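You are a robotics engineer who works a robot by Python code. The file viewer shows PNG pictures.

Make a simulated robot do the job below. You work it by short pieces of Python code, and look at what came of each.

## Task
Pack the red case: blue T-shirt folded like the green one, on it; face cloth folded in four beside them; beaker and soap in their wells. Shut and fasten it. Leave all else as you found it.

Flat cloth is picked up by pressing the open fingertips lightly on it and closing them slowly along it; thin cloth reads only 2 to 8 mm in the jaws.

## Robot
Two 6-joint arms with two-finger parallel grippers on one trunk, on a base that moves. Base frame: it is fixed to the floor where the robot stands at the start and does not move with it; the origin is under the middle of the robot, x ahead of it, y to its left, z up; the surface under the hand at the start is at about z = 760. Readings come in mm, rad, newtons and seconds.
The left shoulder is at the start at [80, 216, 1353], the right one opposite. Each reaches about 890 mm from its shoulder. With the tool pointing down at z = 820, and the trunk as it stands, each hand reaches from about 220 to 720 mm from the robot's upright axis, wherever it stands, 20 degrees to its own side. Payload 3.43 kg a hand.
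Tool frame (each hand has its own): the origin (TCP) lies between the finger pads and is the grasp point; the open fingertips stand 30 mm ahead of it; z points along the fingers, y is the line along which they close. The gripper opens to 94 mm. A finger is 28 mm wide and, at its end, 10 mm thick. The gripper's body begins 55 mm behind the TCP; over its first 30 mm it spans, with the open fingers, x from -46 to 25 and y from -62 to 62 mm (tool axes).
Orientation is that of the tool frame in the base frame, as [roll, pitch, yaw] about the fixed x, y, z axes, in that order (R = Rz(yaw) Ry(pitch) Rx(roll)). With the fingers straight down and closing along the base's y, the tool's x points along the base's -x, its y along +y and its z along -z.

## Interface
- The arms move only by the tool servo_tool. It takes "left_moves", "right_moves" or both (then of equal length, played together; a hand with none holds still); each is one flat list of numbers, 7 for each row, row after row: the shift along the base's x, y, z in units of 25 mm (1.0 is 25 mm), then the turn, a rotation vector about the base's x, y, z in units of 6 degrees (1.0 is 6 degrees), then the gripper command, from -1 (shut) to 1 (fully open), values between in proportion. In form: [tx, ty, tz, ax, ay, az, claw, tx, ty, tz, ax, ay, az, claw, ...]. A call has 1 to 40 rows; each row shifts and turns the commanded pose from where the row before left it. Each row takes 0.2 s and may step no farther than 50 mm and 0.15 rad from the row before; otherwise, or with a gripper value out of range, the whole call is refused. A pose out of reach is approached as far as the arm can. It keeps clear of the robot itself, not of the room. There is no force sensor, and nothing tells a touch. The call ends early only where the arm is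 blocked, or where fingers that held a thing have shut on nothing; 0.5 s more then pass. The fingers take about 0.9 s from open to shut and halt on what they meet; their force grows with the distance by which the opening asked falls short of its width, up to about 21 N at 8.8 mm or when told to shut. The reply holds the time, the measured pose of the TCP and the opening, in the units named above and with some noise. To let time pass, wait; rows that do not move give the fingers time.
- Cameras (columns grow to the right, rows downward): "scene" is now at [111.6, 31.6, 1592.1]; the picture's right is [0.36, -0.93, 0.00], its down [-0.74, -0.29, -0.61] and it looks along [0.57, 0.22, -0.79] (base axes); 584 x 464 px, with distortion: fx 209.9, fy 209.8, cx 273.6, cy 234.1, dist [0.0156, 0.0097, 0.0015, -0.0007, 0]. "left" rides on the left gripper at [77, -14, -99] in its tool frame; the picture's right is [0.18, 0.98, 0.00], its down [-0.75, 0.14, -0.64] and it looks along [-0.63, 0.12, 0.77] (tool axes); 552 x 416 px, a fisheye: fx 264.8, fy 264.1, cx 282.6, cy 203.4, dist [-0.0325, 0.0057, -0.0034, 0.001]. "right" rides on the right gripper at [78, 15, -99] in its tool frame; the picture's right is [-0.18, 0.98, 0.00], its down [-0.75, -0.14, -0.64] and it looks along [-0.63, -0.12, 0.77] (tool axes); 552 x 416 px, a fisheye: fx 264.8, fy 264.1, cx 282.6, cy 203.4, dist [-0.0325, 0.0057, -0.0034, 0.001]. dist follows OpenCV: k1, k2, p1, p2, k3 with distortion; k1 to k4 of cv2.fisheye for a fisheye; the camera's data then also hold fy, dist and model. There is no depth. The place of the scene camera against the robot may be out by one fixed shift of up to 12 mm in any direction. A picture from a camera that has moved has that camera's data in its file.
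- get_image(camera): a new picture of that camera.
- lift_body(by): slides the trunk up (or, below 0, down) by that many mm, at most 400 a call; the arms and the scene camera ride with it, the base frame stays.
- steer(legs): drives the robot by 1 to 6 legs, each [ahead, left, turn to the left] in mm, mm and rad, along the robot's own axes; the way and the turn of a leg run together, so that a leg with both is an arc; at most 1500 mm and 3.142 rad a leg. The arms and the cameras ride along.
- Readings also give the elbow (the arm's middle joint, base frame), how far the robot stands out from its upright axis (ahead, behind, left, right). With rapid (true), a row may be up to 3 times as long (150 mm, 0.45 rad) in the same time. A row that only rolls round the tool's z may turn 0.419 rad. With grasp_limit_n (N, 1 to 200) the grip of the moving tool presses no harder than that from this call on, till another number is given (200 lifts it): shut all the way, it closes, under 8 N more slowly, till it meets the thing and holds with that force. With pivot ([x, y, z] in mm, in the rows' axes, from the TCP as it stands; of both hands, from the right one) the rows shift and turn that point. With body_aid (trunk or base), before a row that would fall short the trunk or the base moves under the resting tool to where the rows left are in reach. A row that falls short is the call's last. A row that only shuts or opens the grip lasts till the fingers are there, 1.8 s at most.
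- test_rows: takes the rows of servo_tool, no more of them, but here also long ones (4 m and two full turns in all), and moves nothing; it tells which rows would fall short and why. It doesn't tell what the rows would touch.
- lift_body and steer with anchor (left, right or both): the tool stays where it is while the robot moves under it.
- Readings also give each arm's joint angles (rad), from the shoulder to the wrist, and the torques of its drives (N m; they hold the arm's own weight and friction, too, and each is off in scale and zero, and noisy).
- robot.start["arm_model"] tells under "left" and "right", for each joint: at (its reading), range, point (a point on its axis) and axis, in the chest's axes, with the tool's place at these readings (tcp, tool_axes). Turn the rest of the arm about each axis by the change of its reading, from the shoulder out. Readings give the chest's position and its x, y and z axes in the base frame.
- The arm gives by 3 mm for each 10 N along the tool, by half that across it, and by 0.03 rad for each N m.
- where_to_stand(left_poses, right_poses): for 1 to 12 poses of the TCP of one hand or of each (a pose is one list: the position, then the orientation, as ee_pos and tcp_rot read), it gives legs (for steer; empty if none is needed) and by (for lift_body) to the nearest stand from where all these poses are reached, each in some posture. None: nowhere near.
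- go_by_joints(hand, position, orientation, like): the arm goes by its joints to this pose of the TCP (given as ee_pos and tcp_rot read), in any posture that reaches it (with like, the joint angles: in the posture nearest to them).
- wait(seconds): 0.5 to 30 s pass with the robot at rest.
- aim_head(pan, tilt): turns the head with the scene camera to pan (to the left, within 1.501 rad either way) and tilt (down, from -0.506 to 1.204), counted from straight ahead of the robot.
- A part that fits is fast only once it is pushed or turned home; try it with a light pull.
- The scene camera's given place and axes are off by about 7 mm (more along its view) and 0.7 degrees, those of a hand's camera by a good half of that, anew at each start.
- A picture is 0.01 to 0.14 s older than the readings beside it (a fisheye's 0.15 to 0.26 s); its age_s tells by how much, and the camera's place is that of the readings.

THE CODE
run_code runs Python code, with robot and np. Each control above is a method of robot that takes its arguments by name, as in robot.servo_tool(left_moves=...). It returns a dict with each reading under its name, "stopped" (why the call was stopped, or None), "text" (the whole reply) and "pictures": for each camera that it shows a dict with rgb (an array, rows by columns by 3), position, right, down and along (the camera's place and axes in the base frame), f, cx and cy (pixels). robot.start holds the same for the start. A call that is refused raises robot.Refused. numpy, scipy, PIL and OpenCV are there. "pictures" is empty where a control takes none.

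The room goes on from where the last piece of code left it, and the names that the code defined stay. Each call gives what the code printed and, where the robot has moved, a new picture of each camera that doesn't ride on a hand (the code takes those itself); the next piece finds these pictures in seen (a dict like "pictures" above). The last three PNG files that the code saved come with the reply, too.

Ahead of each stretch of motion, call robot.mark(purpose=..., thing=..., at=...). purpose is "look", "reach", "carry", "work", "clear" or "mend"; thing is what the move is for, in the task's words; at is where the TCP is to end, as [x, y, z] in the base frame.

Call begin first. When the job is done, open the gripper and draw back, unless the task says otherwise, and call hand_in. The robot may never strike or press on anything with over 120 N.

Request:
begin()

```text
The code runs in /workdir/runs/start0.
time: 0.0
left_ee_pos: [466.0, 391.0, 904.8]
left_tcp_rot: [-3.142, 0.0, -3.142]
left_finger_gap: 94.1
left_joint angles: [0.426, 0.236, 0.0, 1.772, 0.0, -2.007, -0.426]
left_joint torques: [-0.69, 12.35, -0.22, 7.66, 0.05, -0.22, -0.01]
left_elbow: [190.0, 265.0, 1009.0]
right_ee_pos: [614.1, -78.7, 971.9]
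right_tcp_rot: [3.142, 0.0, -3.142]
right_finger_gap: 94.1
right_joint angles: [-0.251, 0.637, 0.0, 1.346, 0.0, -1.983, 0.251]
right_joint torques: [0.82, 20.04, -0.03, 6.87, -0.08, -0.01, -0.07]
right_elbow: [318.0, -155.0, 1084.0]
trunk travel left (down, up): [-685.0, 155.0]
robot x, y, heading: [0.7, 1.9, -0.001]
stands out: [660.0, 330.0, 450.0, 300.0]
chest position: [0.4, 0.1, 1353.0]
chest axes: [[1.0, 0.0, -0.0003], [0.0, 1.0, -0.0001], [0.0003, 0.0001, 1.0]]
head pan, tilt: [0.37, 0.915]
at 0 s; pictures: scene
```

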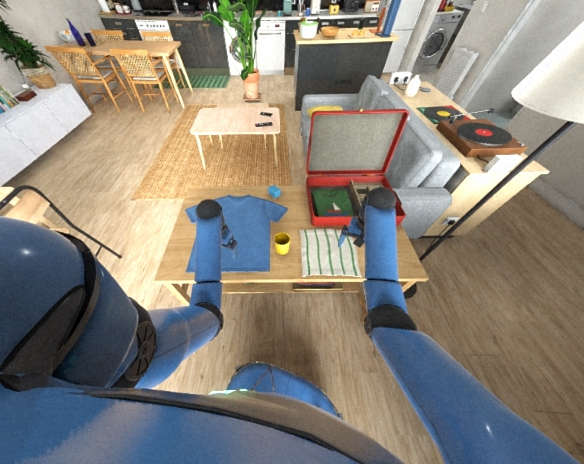

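```python
import numpy as np, cv2
from PIL import Image
print(robot.start.keys())
print(robot.start['text'])
print(robot.start['arm_model'])
pics={}
for c in ['scene','left','right']:
    r=robot.get_image(camera=c)
    p=r['pictures'][c]; pics[c]=p
    print(c,{k:(v if k!='rgb' else v.shape) for k,v in p.items()})
im=Image.fromarray(pics['scene']['rgb']).crop((140,90,450,310)).resize((1550,1100),Image.BICUBIC); im.save('s.png')
Image.fromarray(pics['left']['rgb']).resize((1104,832),Image.BICUBIC).save('l.png')
Image.fromarray(pics['right']['rgb']).resize((1104,832),Image.BICUBIC).save('r.png')
```

```text
dict_keys(['stopped', 'text', 'time', 'left_ee_pos', 'left_tcp_rot', 'left_finger_gap', 'left_joint angles', 'left_joint torques', 'left_elbow', 'right_ee_pos', 'right_tcp_rot', 'right_finger_gap', 'right_joint angles', 'right_joint torques', 'right_elbow', 'trunk travel left (down, up)', 'robot x, y, heading', 'stands out', 'chest position', 'chest axes', 'head pan, tilt', 'pictures', 'arm_model'])
time: 0.0
left_ee_pos: [466.0, 391.0, 904.8]
left_tcp_rot: [-3.142, 0.0, -3.142]
left_finger_gap: 94.1
left_joint angles: [0.426, 0.236, 0.0, 1.772, 0.0, -2.007, -0.426]
left_joint torques: [-0.69, 12.35, -0.22, 7.66, 0.05, -0.22, -0.01]
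left_elbow: [190.0, 265.0, 1009.0]
right_ee_pos: [614.1, -78.7, 971.9]
right_tcp_rot: [3.142, 0.0, -3.142]
right_finger_gap: 94.1
right_joint angles: [-0.251, 0.637, 0.0, 1.346, 0.0, -1.983, 0.251]
right_joint torques: [0.82, 20.04, -0.03, 6.87, -0.08, -0.01, -0.07]
right_elbow: [318.0, -155.0, 1084.0]
trunk travel left (down, up): [-685.0, 155.0]
robot x, y, heading: [0.7, 1.9, -0.001]
stands out: [660.0, 330.0, 450.0, 300.0]
chest position: [0.4, 0.1, 1353.0]
chest axes: [[1.0, 0.0, -0.0003], [0.0, 1.0, -0.0001], [0.0003, 0.0001, 1.0]]
head pan, tilt: [0.37, 0.915]
{'left': {'at': [0.42656, 0.2351, 0.0, 1.77221, 0.00017, -2.00783, -0.42603], 'range': [[-1.8675, 1.8675], [-1.15192, 2.16421], [0.0, 0.0], [0.03491, 2.56563], [-2.86234, 2.86234], [-2.00713, 2.00713], [-3.00197, 3.00197]], 'point': [[79.6, 215.5, 102.1], [79.6, 215.5, 0.2], [102.7, 226.0, -105.5], [189.4, 265.4, -343.6], [287.4, 310.0, -334.1], [465.6, 390.9, -242.8], [465.6, 390.9, -312.8]], 'axis': [[-0.0003, -0.0001, 1.0], [0.4137, -0.9104, 0.0], [0.0, 0.0, 0.0], [0.4137, -0.9104, 0.0], [-0.8249, -0.3749, -0.423], [0.4137, -0.9104, 0.0002], [0.0001, 0.0003, 1.0]], 'slides': [False, False, False, False, False, False, False], 'tcp': [465.6, 390.9, -447.8], 'tool_axes': [[-1.0, -0.0004, 0.0001], [-0.0004, 1.0, -0.0003], [-0.0001, -0.0003, -1.0]]}, 'right': {'at': [-0.25115, 0.63705, 0.0, 1.346, -0.00035, -1.98339, 0.25133], 'range': [[-1.8675, 1.8675], [-1.15192, 2.16421], [0.0, 0.0], [0.03491, 2.56563], [-2.86234, 2.86234], [-2.00713, 2.00713], [-3.00197, 3.00197]], 'point': [[79.6, -215.7, 102.1], [79.6, -215.7, 0.2], [142.3, -199.6, -87.2], [317.4, -154.7, -269.0], [421.9, -127.9, -262.2], [613.5, -78.7, -175.6], [613.5, -78.7, -245.6]], 'axis': [[0.0003, 0.0001, -1.0], [0.2486, -0.9686, 0.0], [0.0, 0.0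, 0.0], [0.2486, -0.9686, 0.0], [0.8873, 0.2277, 0.401], [0.2484, -0.9687, 0.0003], [0.0002, -0.0003, -1.0]], 'slides': [False, False, False, False, False, False, False], 'tcp': [613.6, -78.8, -380.6], 'tool_axes': [[-1.0, 0.0003, -0.0002], [0.0003, 1.0, -0.0003], [0.0002, -0.0003, -1.0]]}}
scene {'position': array([ 111.6,   31.6, 1592.1]), 'right': array([ 0.3619, -0.9322,  0.    ]), 'down': array([-0.7383, -0.2866, -0.6105]), 'along': array([ 0.5691,  0.221 , -0.792 ]), 'f': 209.9, 'cx': 273.6, 'cy': 234.1, 'fy': 209.8, 'dist': array([ 0.0156,  0.0097,  0.0015, -0.0007,  0.    ]), 'model': 'radial', 'age_s': 0.018, 'rgb': (464, 584, 3)}
left {'position': array([ 390.4,  375.8, 1005.3]), 'right': array([-1.832e-01,  9.830e-01,  2.000e-04]), 'down': array([0.7541, 0.1404, 0.6416]), 'along': array([ 0.6307,  0.1176, -0.767 ]), 'f': 264.8, 'cx': 282.6, 'cy': 203.4, 'fy': 264.1, 'dist': array([-0.0325,  0.0057, -0.0034,  0.001 ]), 'model': 'fisheye', 'age_s': 0.232, 'rgb': (416, 552, 3)}
right {'position': array([ 536.2,  -62.8, 1069.6]), 'right': array([ 1.857e-01,  9.825e-01, -1.000e-04]), 'down': array([ 0.7535, -0.1424,  0.6418]), 'along': array([ 0.6307, -0.1193, -0.7668]), 'f': 264.8, 'cx': 282.6, 'cy': 203.4, 'fy': 264.1, 'dist': array([-0.0325,  0.0057, -0.0034,  0.001 ]), 'model': 'fisheye', 'age_s': 0.198, 'rgb': (416, 552, 3)}
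at 0 s; pictures: s.png, l.png, r.png
```

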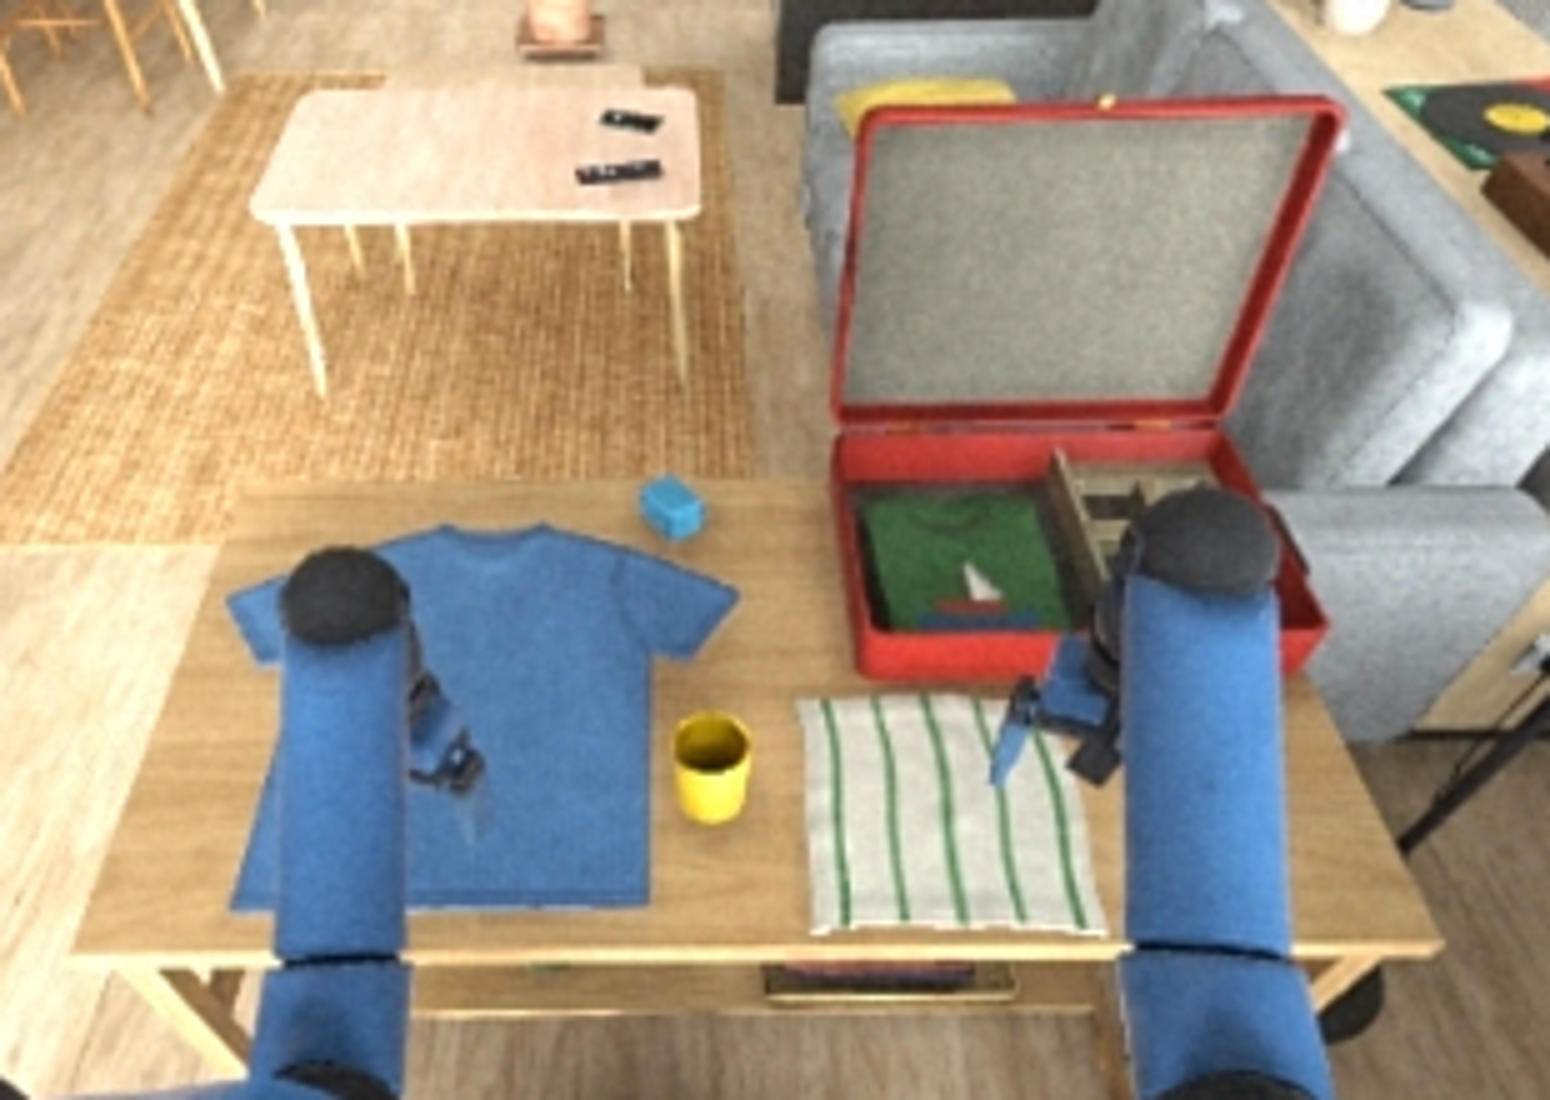

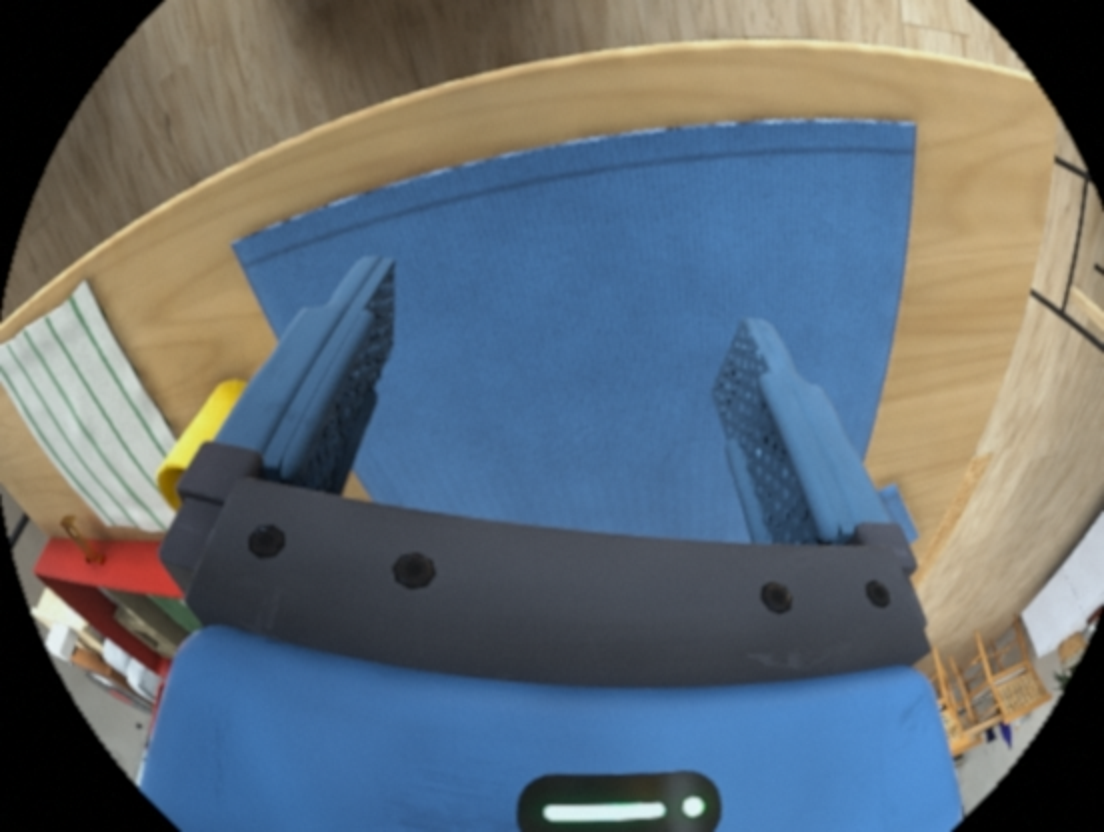

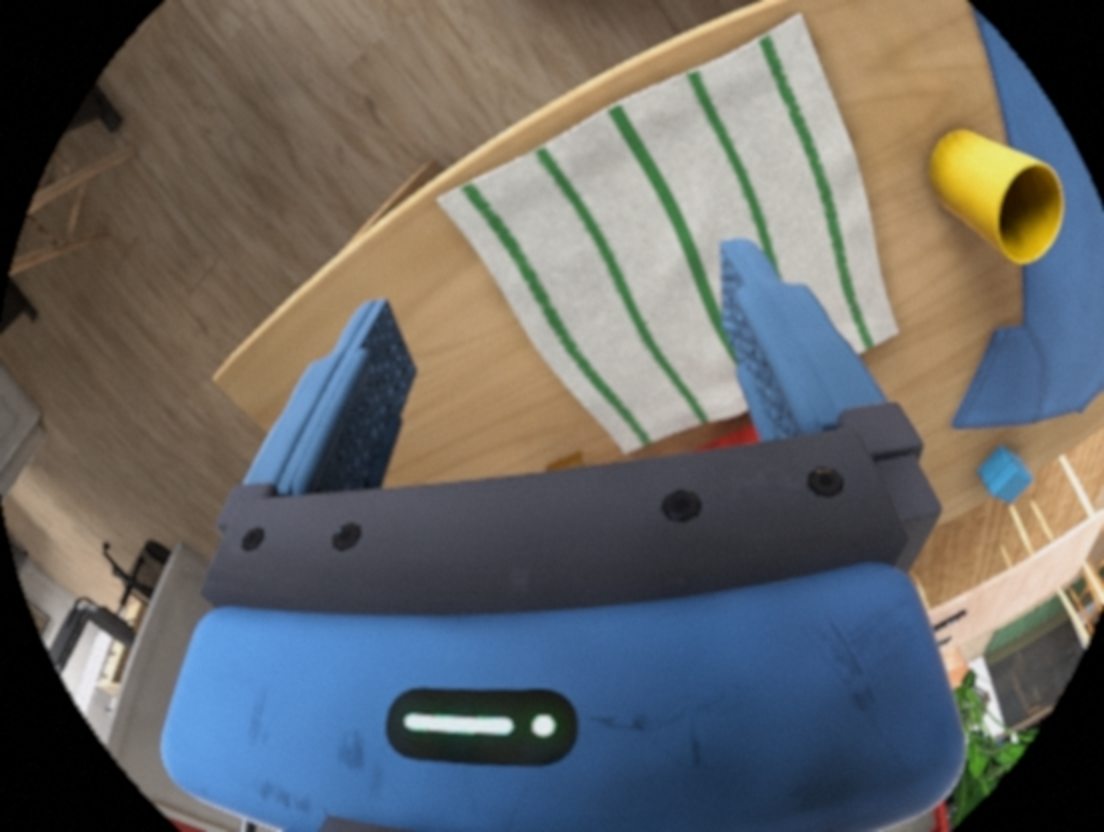

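```python
from scipy.spatial.transform import Rotation as Rot
from PIL import ImageDraw
def camR(p): return np.array([p['right'],p['down'],p['along']],float)
def proj(p,P):
    P=np.asarray(P,float); sh=P.shape[:-1]; P=P.reshape(-1,3)
    X=(P-np.array(p['position']))@camR(p).T
    d=np.array(p['dist'])
    if p['model']=='fisheye':
        r=np.hypot(X[:,0],X[:,1]); th=np.arctan2(r,X[:,2])
        td=th*(1+d[0]*th**2+d[1]*th**4+d[2]*th**6+d[3]*th**8)
        s=td/np.maximum(r,1e-9); x=X[:,0]*s;y=X[:,1]*s
        bad=th>1.5
    else:
        z=np.maximum(X[:,2],1e-6); a=X[:,0]/z;b=X[:,1]/z; r2=a*a+b*b
        k=1+d[0]*r2+d[1]*r2**2+d[4]*r2**3
        x=a*k+2*d[2]*a*b+d[3]*(r2+2*a*a); y=b*k+d[2]*(r2+2*b*b)+2*d[3]*a*b
        bad=X[:,2]<=0
    uv=np.stack([p['f']*x+p['cx'],p['fy']*y+p['cy']],-1); uv[bad]=-1e4
    return uv.reshape(sh+(2,))
def ray(p,uv):
    u,v=uv; x=(u-p['cx'])/p['f']; y=(v-p['cy'])/p['fy']; d=np.array(p['dist'])
    if p['model']=='fisheye':
        td=np.hypot(x,y); th=td
        for _ in range(30): th=td/(1+d[0]*th**2+d[1]*th**4+d[2]*th**6+d[3]*th**8)
        v3=np.array([np.sin(th)*x/max(td,1e-9),np.sin(th)*y/max(td,1e-9),np.cos(th)])
    else:
        a,b=x,y
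        for _ in range(30):
            r2=a*a+b*b;k=1+d[0]*r2+d[1]*r2**2+d[4]*r2**3
            a=(x-2*d[2]*a*b-d[3]*(r2+2*a*a))/k; b=(y-d[2]*(r2+2*b*b)-2*d[3]*a*b)/k
        v3=np.array([a,b,1.]);v3/=np.linalg.norm(v3)
    return camR(p).T@v3
def bp(p,uv,z):
    d=ray(p,uv);o=np.array(p['position'],float); return o+d*(z-o[2])/d[2]
def tri(obs):
    A=np.zeros((3,3));b=np.zeros(3)
    for p,uv in obs:
        d=ray(p,uv);M=np.eye(3)-np.outer(d,d);A+=M;b+=M@np.array(p['position'])
    X=np.linalg.solve(A,b)
    return X,[round(float(np.linalg.norm(np.cross(X-np.array(p['position']),ray(p,uv)))),1) for p,uv in obs]
TH=0.37
def T2B(u,v,z=0): # table axes: u ahead, v left
    c,s=np.cos(TH),np.sin(TH); return np.stack(np.broadcast_arrays(c*u-s*v,s*u+c*v,z),-1).astype(float)
def B2T(P):
    P=np.asarray(P,float);c,s=np.cos(TH),np.sin(TH); return np.stack([c*P[...,0]+s*P[...,1],-s*P[...,0]+c*P[...,1],P[...,2]],-1)
def ortho(p,z,u0,u1,v0,v1,sc=1.5,grid=50,name=None):
    us=u1-np.arange(int((u1-u0)*sc))/sc; vs=v1-np.arange(int((v1-v0)*sc))/sc
    U,V=np.meshgrid(us,vs,indexing='ij')
    uv=proj(p,T2B(U,V,z)).astype(np.float32)
    im=cv2.remap(p['rgb'],uv[...,0],uv[...,1],cv2.INTER_CUBIC)
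    I=Image.fromarray(im); D=ImageDraw.Draw(I,'RGBA')
    if grid:
        for u in np.arange(np.ceil(u0/grid)*grid,u1,grid):
            D.line([(0,(u1-u)*sc),(I.size[0],(u1-u)*sc)],fill=(255,255,255,70)); D.text((2,(u1-u)*sc),str(int(u)),fill=(255,255,0,255))
        for v in np.arange(np.ceil(v0/grid)*grid,v1,grid):
            D.line([((v1-v)*sc,0),((v1-v)*sc,I.size[1])],fill=(255,255,255,70)); D.text(((v1-v)*sc+2,2),str(int(v)),fill=(255,255,0,255))
    if name: I.save(name)
    return I
ortho(pics['scene'],760,330,1050,-650,650,1.2,name='s.png')
ortho(pics['left'],760,330,1050,-650,650,1.2,name='l.png')
ortho(pics['right'],760,330,1050,-650,650,1.2,name='r.png')
```

```text
at 0 s; pictures: s.png, l.png, r.png
```

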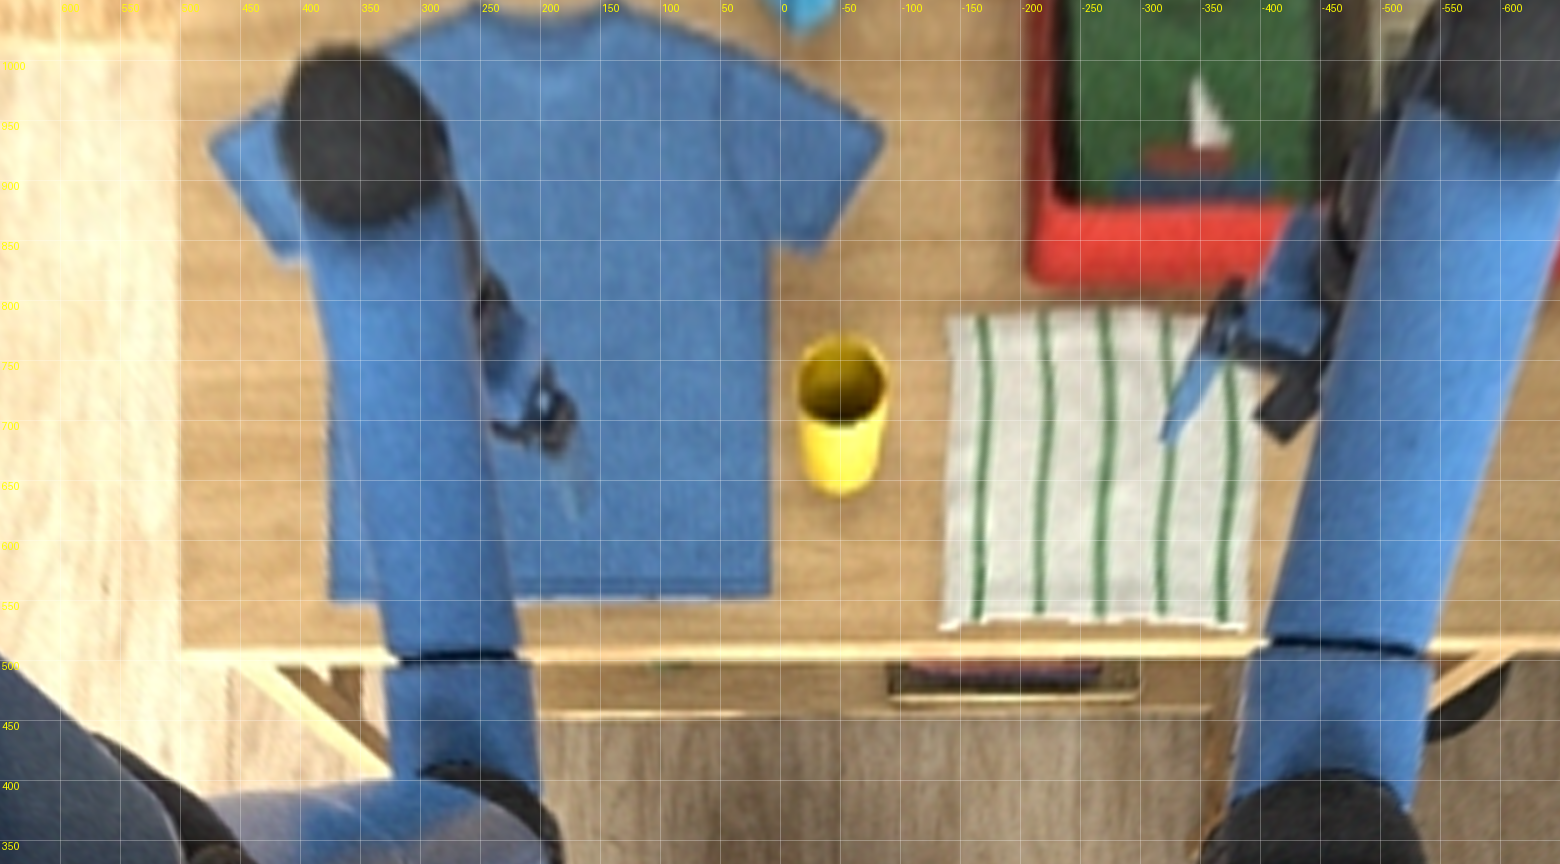

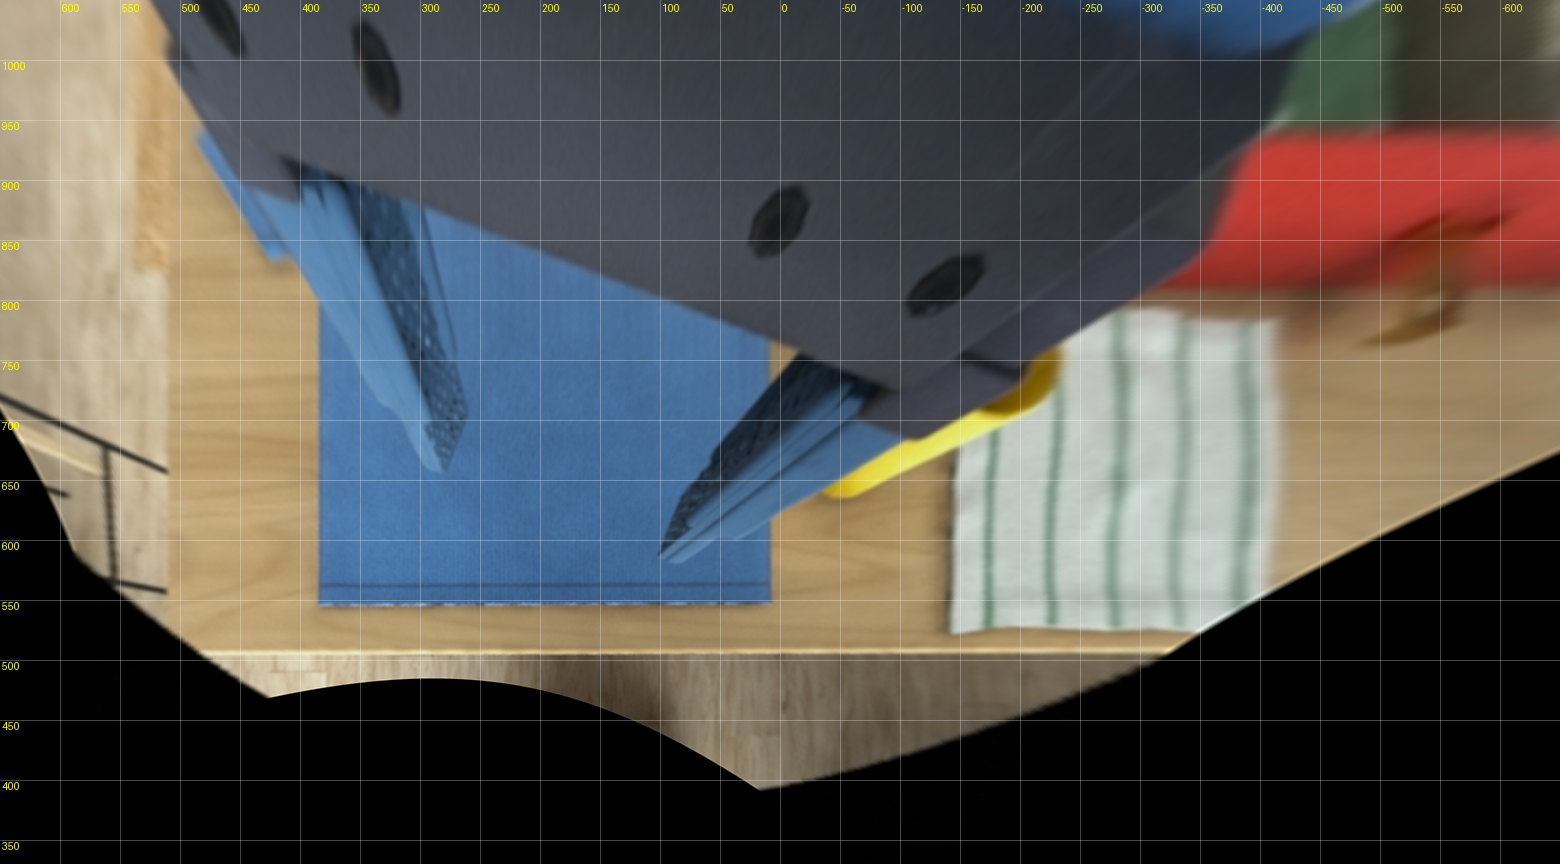

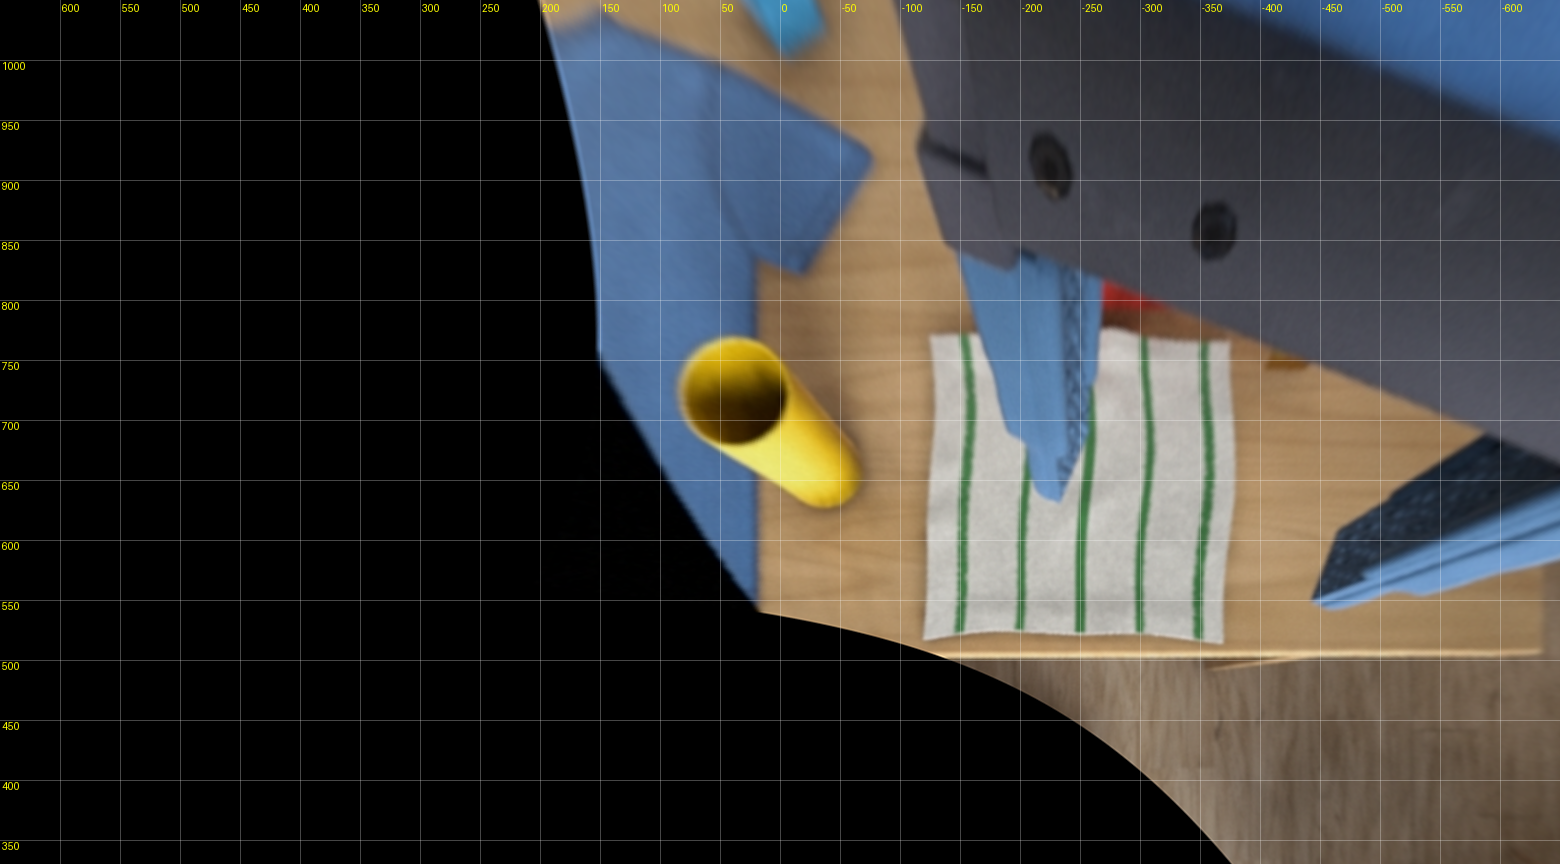

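```python
def snap(c,n=6):
    ps=[robot.get_image(camera=c)['pictures'][c] for _ in range(n)]
    p=dict(ps[-1]); p['rgb']=np.clip(np.mean([q['rgb'].astype(float) for q in ps],0)+.5,0,255).astype(np.uint8)
    for k in ['position','right','down','along']: p[k]=np.mean([q[k] for q in ps],0)
    return p
def crop(p,box,sc,name,gam=1.0,grid=0):
    a=p['rgb']
    if gam!=1: a=(255*(a/255.)**gam).astype(np.uint8)
    x0,y0,x1,y1=box
    I=Image.fromarray(a).crop(box).resize((int((x1-x0)*sc),int((y1-y0)*sc)),Image.LANCZOS)
    if grid:
        D=ImageDraw.Draw(I,'RGBA')
        for x in range((x0//grid+1)*grid,x1,grid):
            X=(x+.5-x0)*sc; D.line([(X,0),(X,I.size[1])],fill=(255,255,255,50)); D.text((X+2,2),str(x),fill=(255,255,0,255))
        for y in range((y0//grid+1)*grid,y1,grid):
            Y=(y+.5-y0)*sc; D.line([(0,Y),(I.size[0],Y)],fill=(255,255,255,50)); D.text((2,Y+2),str(y),fill=(255,255,0,255))
    if name: I.save(name)
    return I
S0=snap('scene',10);L0=snap('left');R0=snap('right')
crop(S0,(290,100,420,240),8,'s.png',0.8,10)
crop(S0,(140,170,450,440),4,'l.png',0.8,20)
crop(L0,(0,220,120,380),7,'r.png',0.8,10)
for z in [100,200,300,400,500]:
    print(z,[np.round(B2T(bp(S0,uv,z)))[:2] for uv in [(268,362),(228,388),(341,415),(300,372)]])
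print(robot.get_image(camera='scene')['text'])
```

```text
100 [array([286.,  23.]), array([162., 248.]), array([  50., -371.]), array([ 236., -167.])]
200 [array([274.,  21.]), array([159., 231.]), array([  55., -346.]), array([ 228., -157.])]
300 [array([263.,  18.]), array([156., 213.]), array([  59., -322.]), array([ 220., -146.])]
400 [array([251.,  16.]), array([153., 196.]), array([  63., -298.]), array([ 212., -136.])]
500 [array([240.,  14.]), array([149., 179.]), array([  68., -274.]), array([ 204., -125.])]
taken
at 0 s; pictures: s.png, l.png, r.png
```

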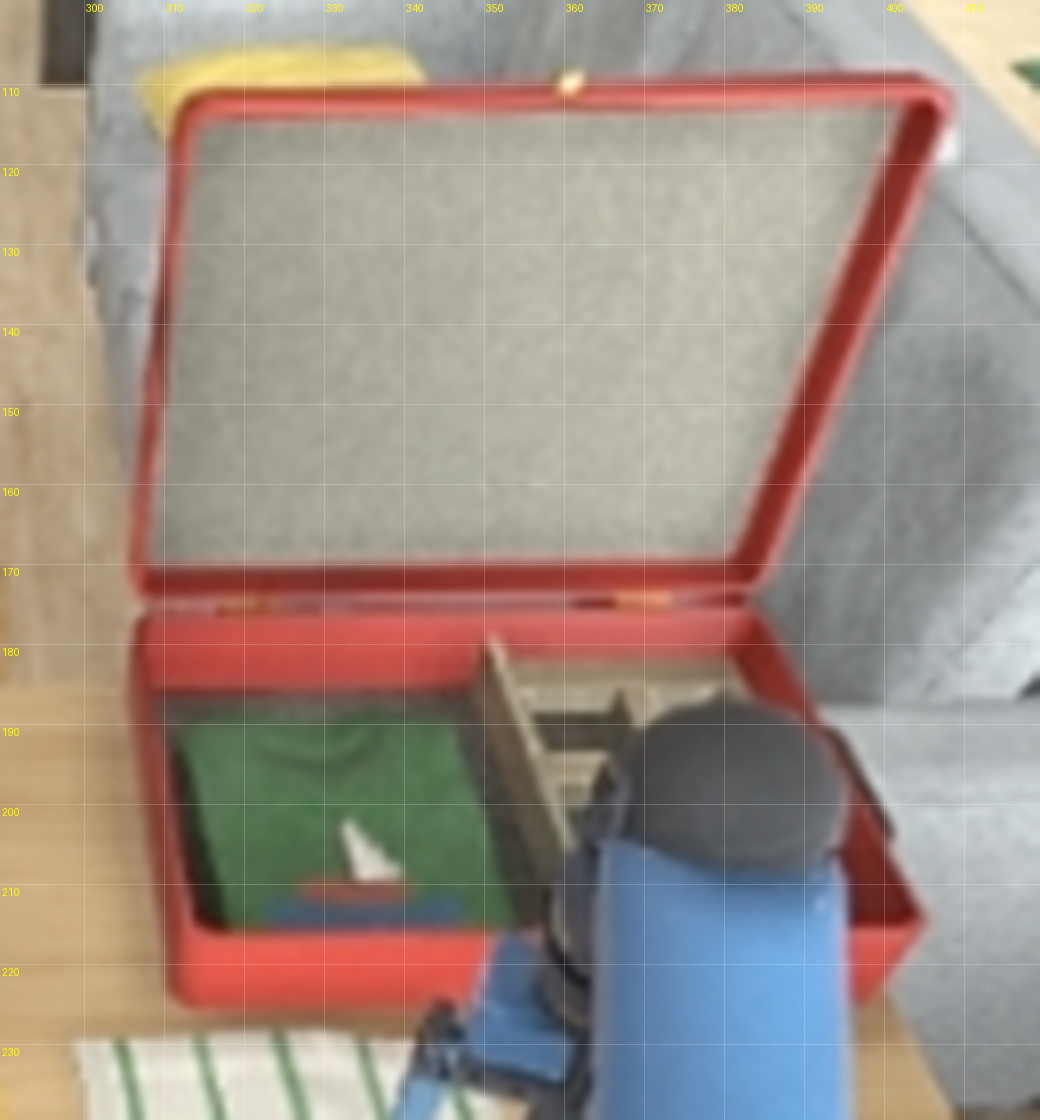

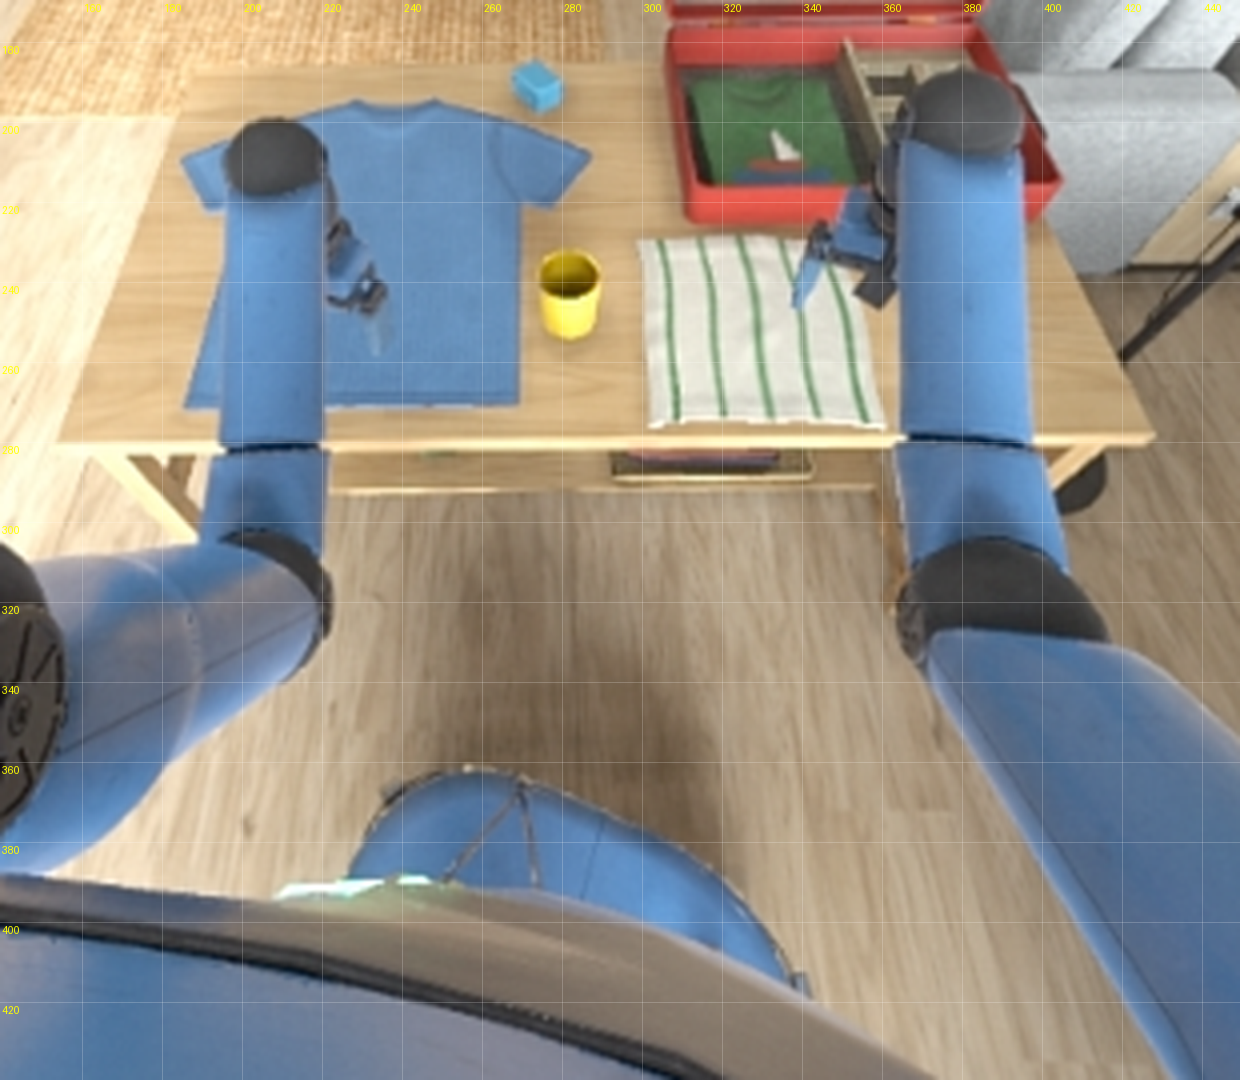

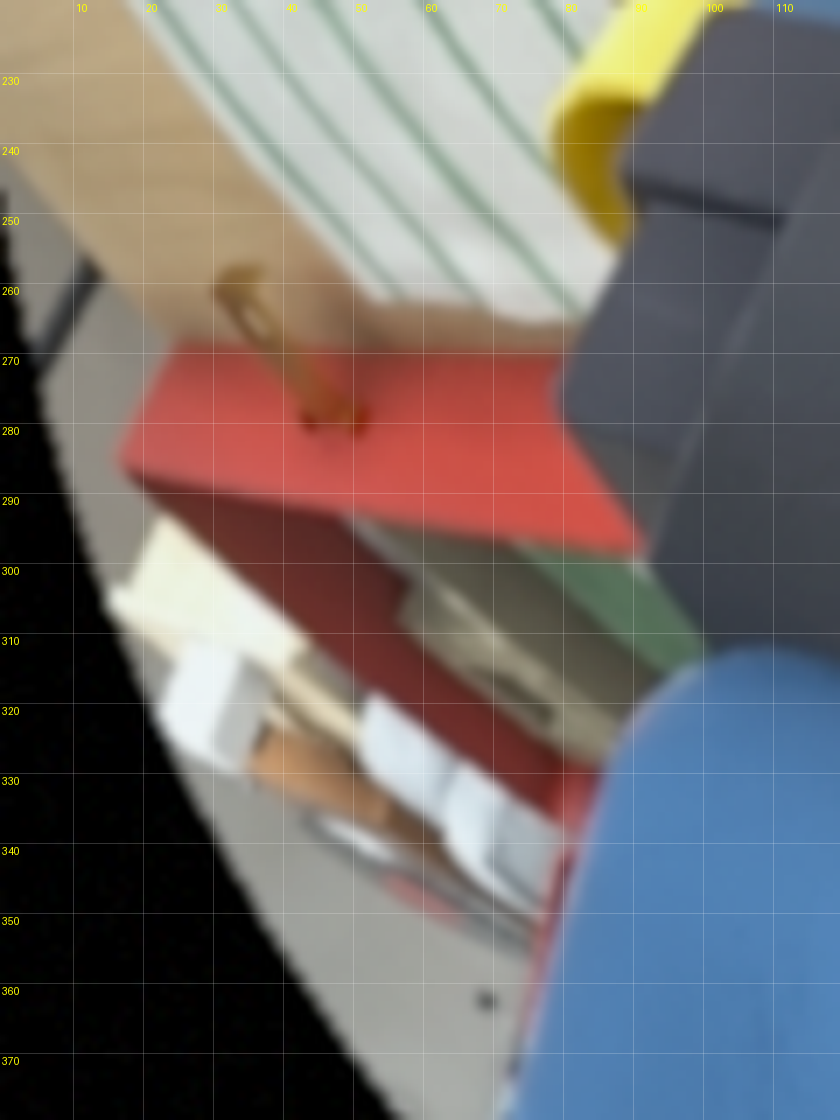

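```python
ZT=762
def tp(p,uv,z): return np.round(B2T(bp(p,uv,z)),1)
print('case bottom FL',tp(S0,(311.5,224.8),ZT),'bottom front mid',tp(S0,(335,224.8),ZT))
for z in (830,840,850,860):
    print(z,[tp(S0,uv,z)[:2] for uv in [(312.3,215.8),(405.3,215),(306.5,176),(384,175)]])
print('case floor rear',tp(S0,(330,185.3),ZT+5))
for z in (775,785,795):
    print('green',z,[tp(S0,uv,z)[:2] for uv in [(311.5,189.5),(345.5,188.5),(317.5,215),(354,215)]])
print('shirt',[tp(S0,uv,ZT+2)[:2] for uv in [(185.7,271),(269,270),(269.3,220),(277.5,220.5),(286.8,208),(248,194),(228,194),(184.3,209),(191,221.5)]])
print('table',[tp(S0,uv,ZT)[:2] for uv in [(153.5,279.3),(428,278.5),(188,186.3),(300,185)]])
ortho(S0,785,780,1150,-650,-150,2.5,name='s.png')
ortho(S0,764,500,1130,-150,550,1.8,name='l.png')
# arm model
L1,L2,L3=364.3,319.7,205.
def Rtool(yaw=0.,tilt=0.,side=0.):
    # in table axes: yaw about z, tilt>0 fingers lean forward, side>0 fingers lean to the left (before yaw)
    R0_=np.diag([-1.,1,-1])
    return Rot.from_euler('z',yaw,degrees=True).as_matrix()@Rot.from_euler('y',-tilt,degrees=True).as_matrix()@Rot.from_euler('x',side,degrees=True).as_matrix()@R0_
def ik(hand,P,R,stand):
    # P,R in table axes; stand=(u,v,heading rel. table [rad], chest z)
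    u,v,h,zc=stand; Rz=Rot.from_euler('z',-h).as_matrix()
    P=Rz@(np.array(P,float)-[u,v,zc]); R=Rz@R
    sg=1 if hand=='left' else -1
    S=np.array([79.6,215.6*sg,0]); W=P-L3*R[:,2]; d=W-S
    q1=np.arctan2(d[1],d[0]); r=np.hypot(d[0],d[1]); D=np.hypot(r,d[2])
    if D>L1+L2-0.5: return dict(ok=False,D=D)
    a=np.arctan2(r,-d[2])-np.arccos((L1**2+D**2-L2**2)/(2*L1*D))
    b=a+np.pi-np.arccos((L1**2+L2**2-D**2)/(2*L1*L2))
    q2=a-0.1023; q4=b+0.1157-q2
    e=np.array([np.cos(q1),np.sin(q1),0]); E=S+L1*(np.sin(a)*e-[0,0,np.cos(a)])
    f=np.sin(q2+q4)*e-[0,0,np.cos(q2+q4)]; n=np.array([np.sin(q1),-np.cos(q1),0])
    z=R[:,2]; q6=-np.arccos(np.clip(f@z,-1,1)); ax=np.cross(z,f); ax/=max(np.linalg.norm(ax),1e-9)
    q5=np.arctan2(np.cross(n,ax)@(-f),n@ax)
    q7=np.arctan2(np.cross(-ax,R[:,1])@(-z),(-ax)@R[:,1])
    back=lambda X: Rz.T@X+[u,v,zc]
    ok=abs(q1)<1.86 and -1.15<q2<2.16 and q4<2.56 and abs(q6)<2.0 and abs(q5)<2.86 and abs(q7)<3.0
    return dict(ok=bool(ok),D=D,q=np.round([q1,q2,0,q4,q5,q6,q7],3),S=back(S),E=back(E),W=back(W),P=back(P),R=Rz.T@R)
print(ik('left',[466,391,904.8],Rtool(),(0,0,0,1353)))
print(ik('right',[614.1,-78.7,971.9],Rtool(),(0,0,0,1353)))
```

```text
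case bottom FL [ 816.2 -206.6  762. ] bottom front mid [ 816.3 -327.9  762. ]
830 [array([ 816.7, -200.8]), array([ 822.1, -656. ]), array([1130.7, -202.2]), array([1138.5, -653.4])]
840 [array([ 807.5, -198.3]), array([ 812.8, -647.5]), array([1117.4, -199.7]), array([1125.1, -645. ])]
850 [array([ 798.3, -195.8]), array([ 803.5, -639. ]), array([1104.1, -197.2]), array([1111.6, -636.5])]
860 [array([ 789.1, -193.3]), array([ 794.3, -630.6]), array([1090.7, -194.7]), array([1098.2, -628.1])]
case floor rear [1124.3 -351.3  767. ]
green 775 [array([1076.6, -233.3]), array([1085.3, -434.4]), array([ 873. , -242.6]), array([ 873.1, -435. ])]
green 785 [array([1064.9, -230.6]), array([1073.5, -429.2]), array([ 863.7, -239.8]), array([ 863.8, -429.8])]
green 795 [array([1053.1, -227.9]), array([1061.6, -424.1]), array([ 854.5, -237. ]), array([ 854.5, -424.6])]
shirt [array([550.4, 373.2]), array([554.5,   9.5]), array([847.4,  12. ]), array([843.9, -31.1]), array([935.6, -83.3]), array([1049.7,  138.9]), array([1049.5,  255.5]), array([927.4, 477.5]), array([836.9, 419.4])]
table [array([513. , 499.8]), array([ 518. , -667.7]), array([1119.9,  505.6]), array([1133.3, -171.4])]
{'ok': False, 'D': np.float64(489.0974953933009), 'q': array([ 0.426,  0.236,  0.   ,  1.77 ,  0.   , -2.006, -0.426]), 'S': array([  79.6,  215.6, 1353. ]), 'E': array([ 189.63853826,  265.55020603, 1009.32720938]), 'W': array([ 466. ,  391. , 1109.8]), 'P': array([466. , 391. , 904.8]), 'R': array([[-1.,  0.,  0.],
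       [ 0.,  1.,  0.],
       [ 0.,  0., -1.]])}
{'ok': True, 'D': np.float64(579.1744728490717), 'q': array([ 0.251,  0.638,  0.   ,  1.343, -0.   , -1.981, -0.251]), 'S': array([  79.6, -215.6, 1353. ]), 'E': array([ 317.72330799, -154.6101387 , 1084.12825174]), 'W': array([ 614.1,  -78.7, 1176.9]), 'P': array([614.1, -78.7, 971.9]), 'R': array([[-1.,  0.,  0.],
       [ 0.,  1.,  0.],
       [ 0.,  0., -1.]])}
at 0 s; pictures: s.png, l.png
```

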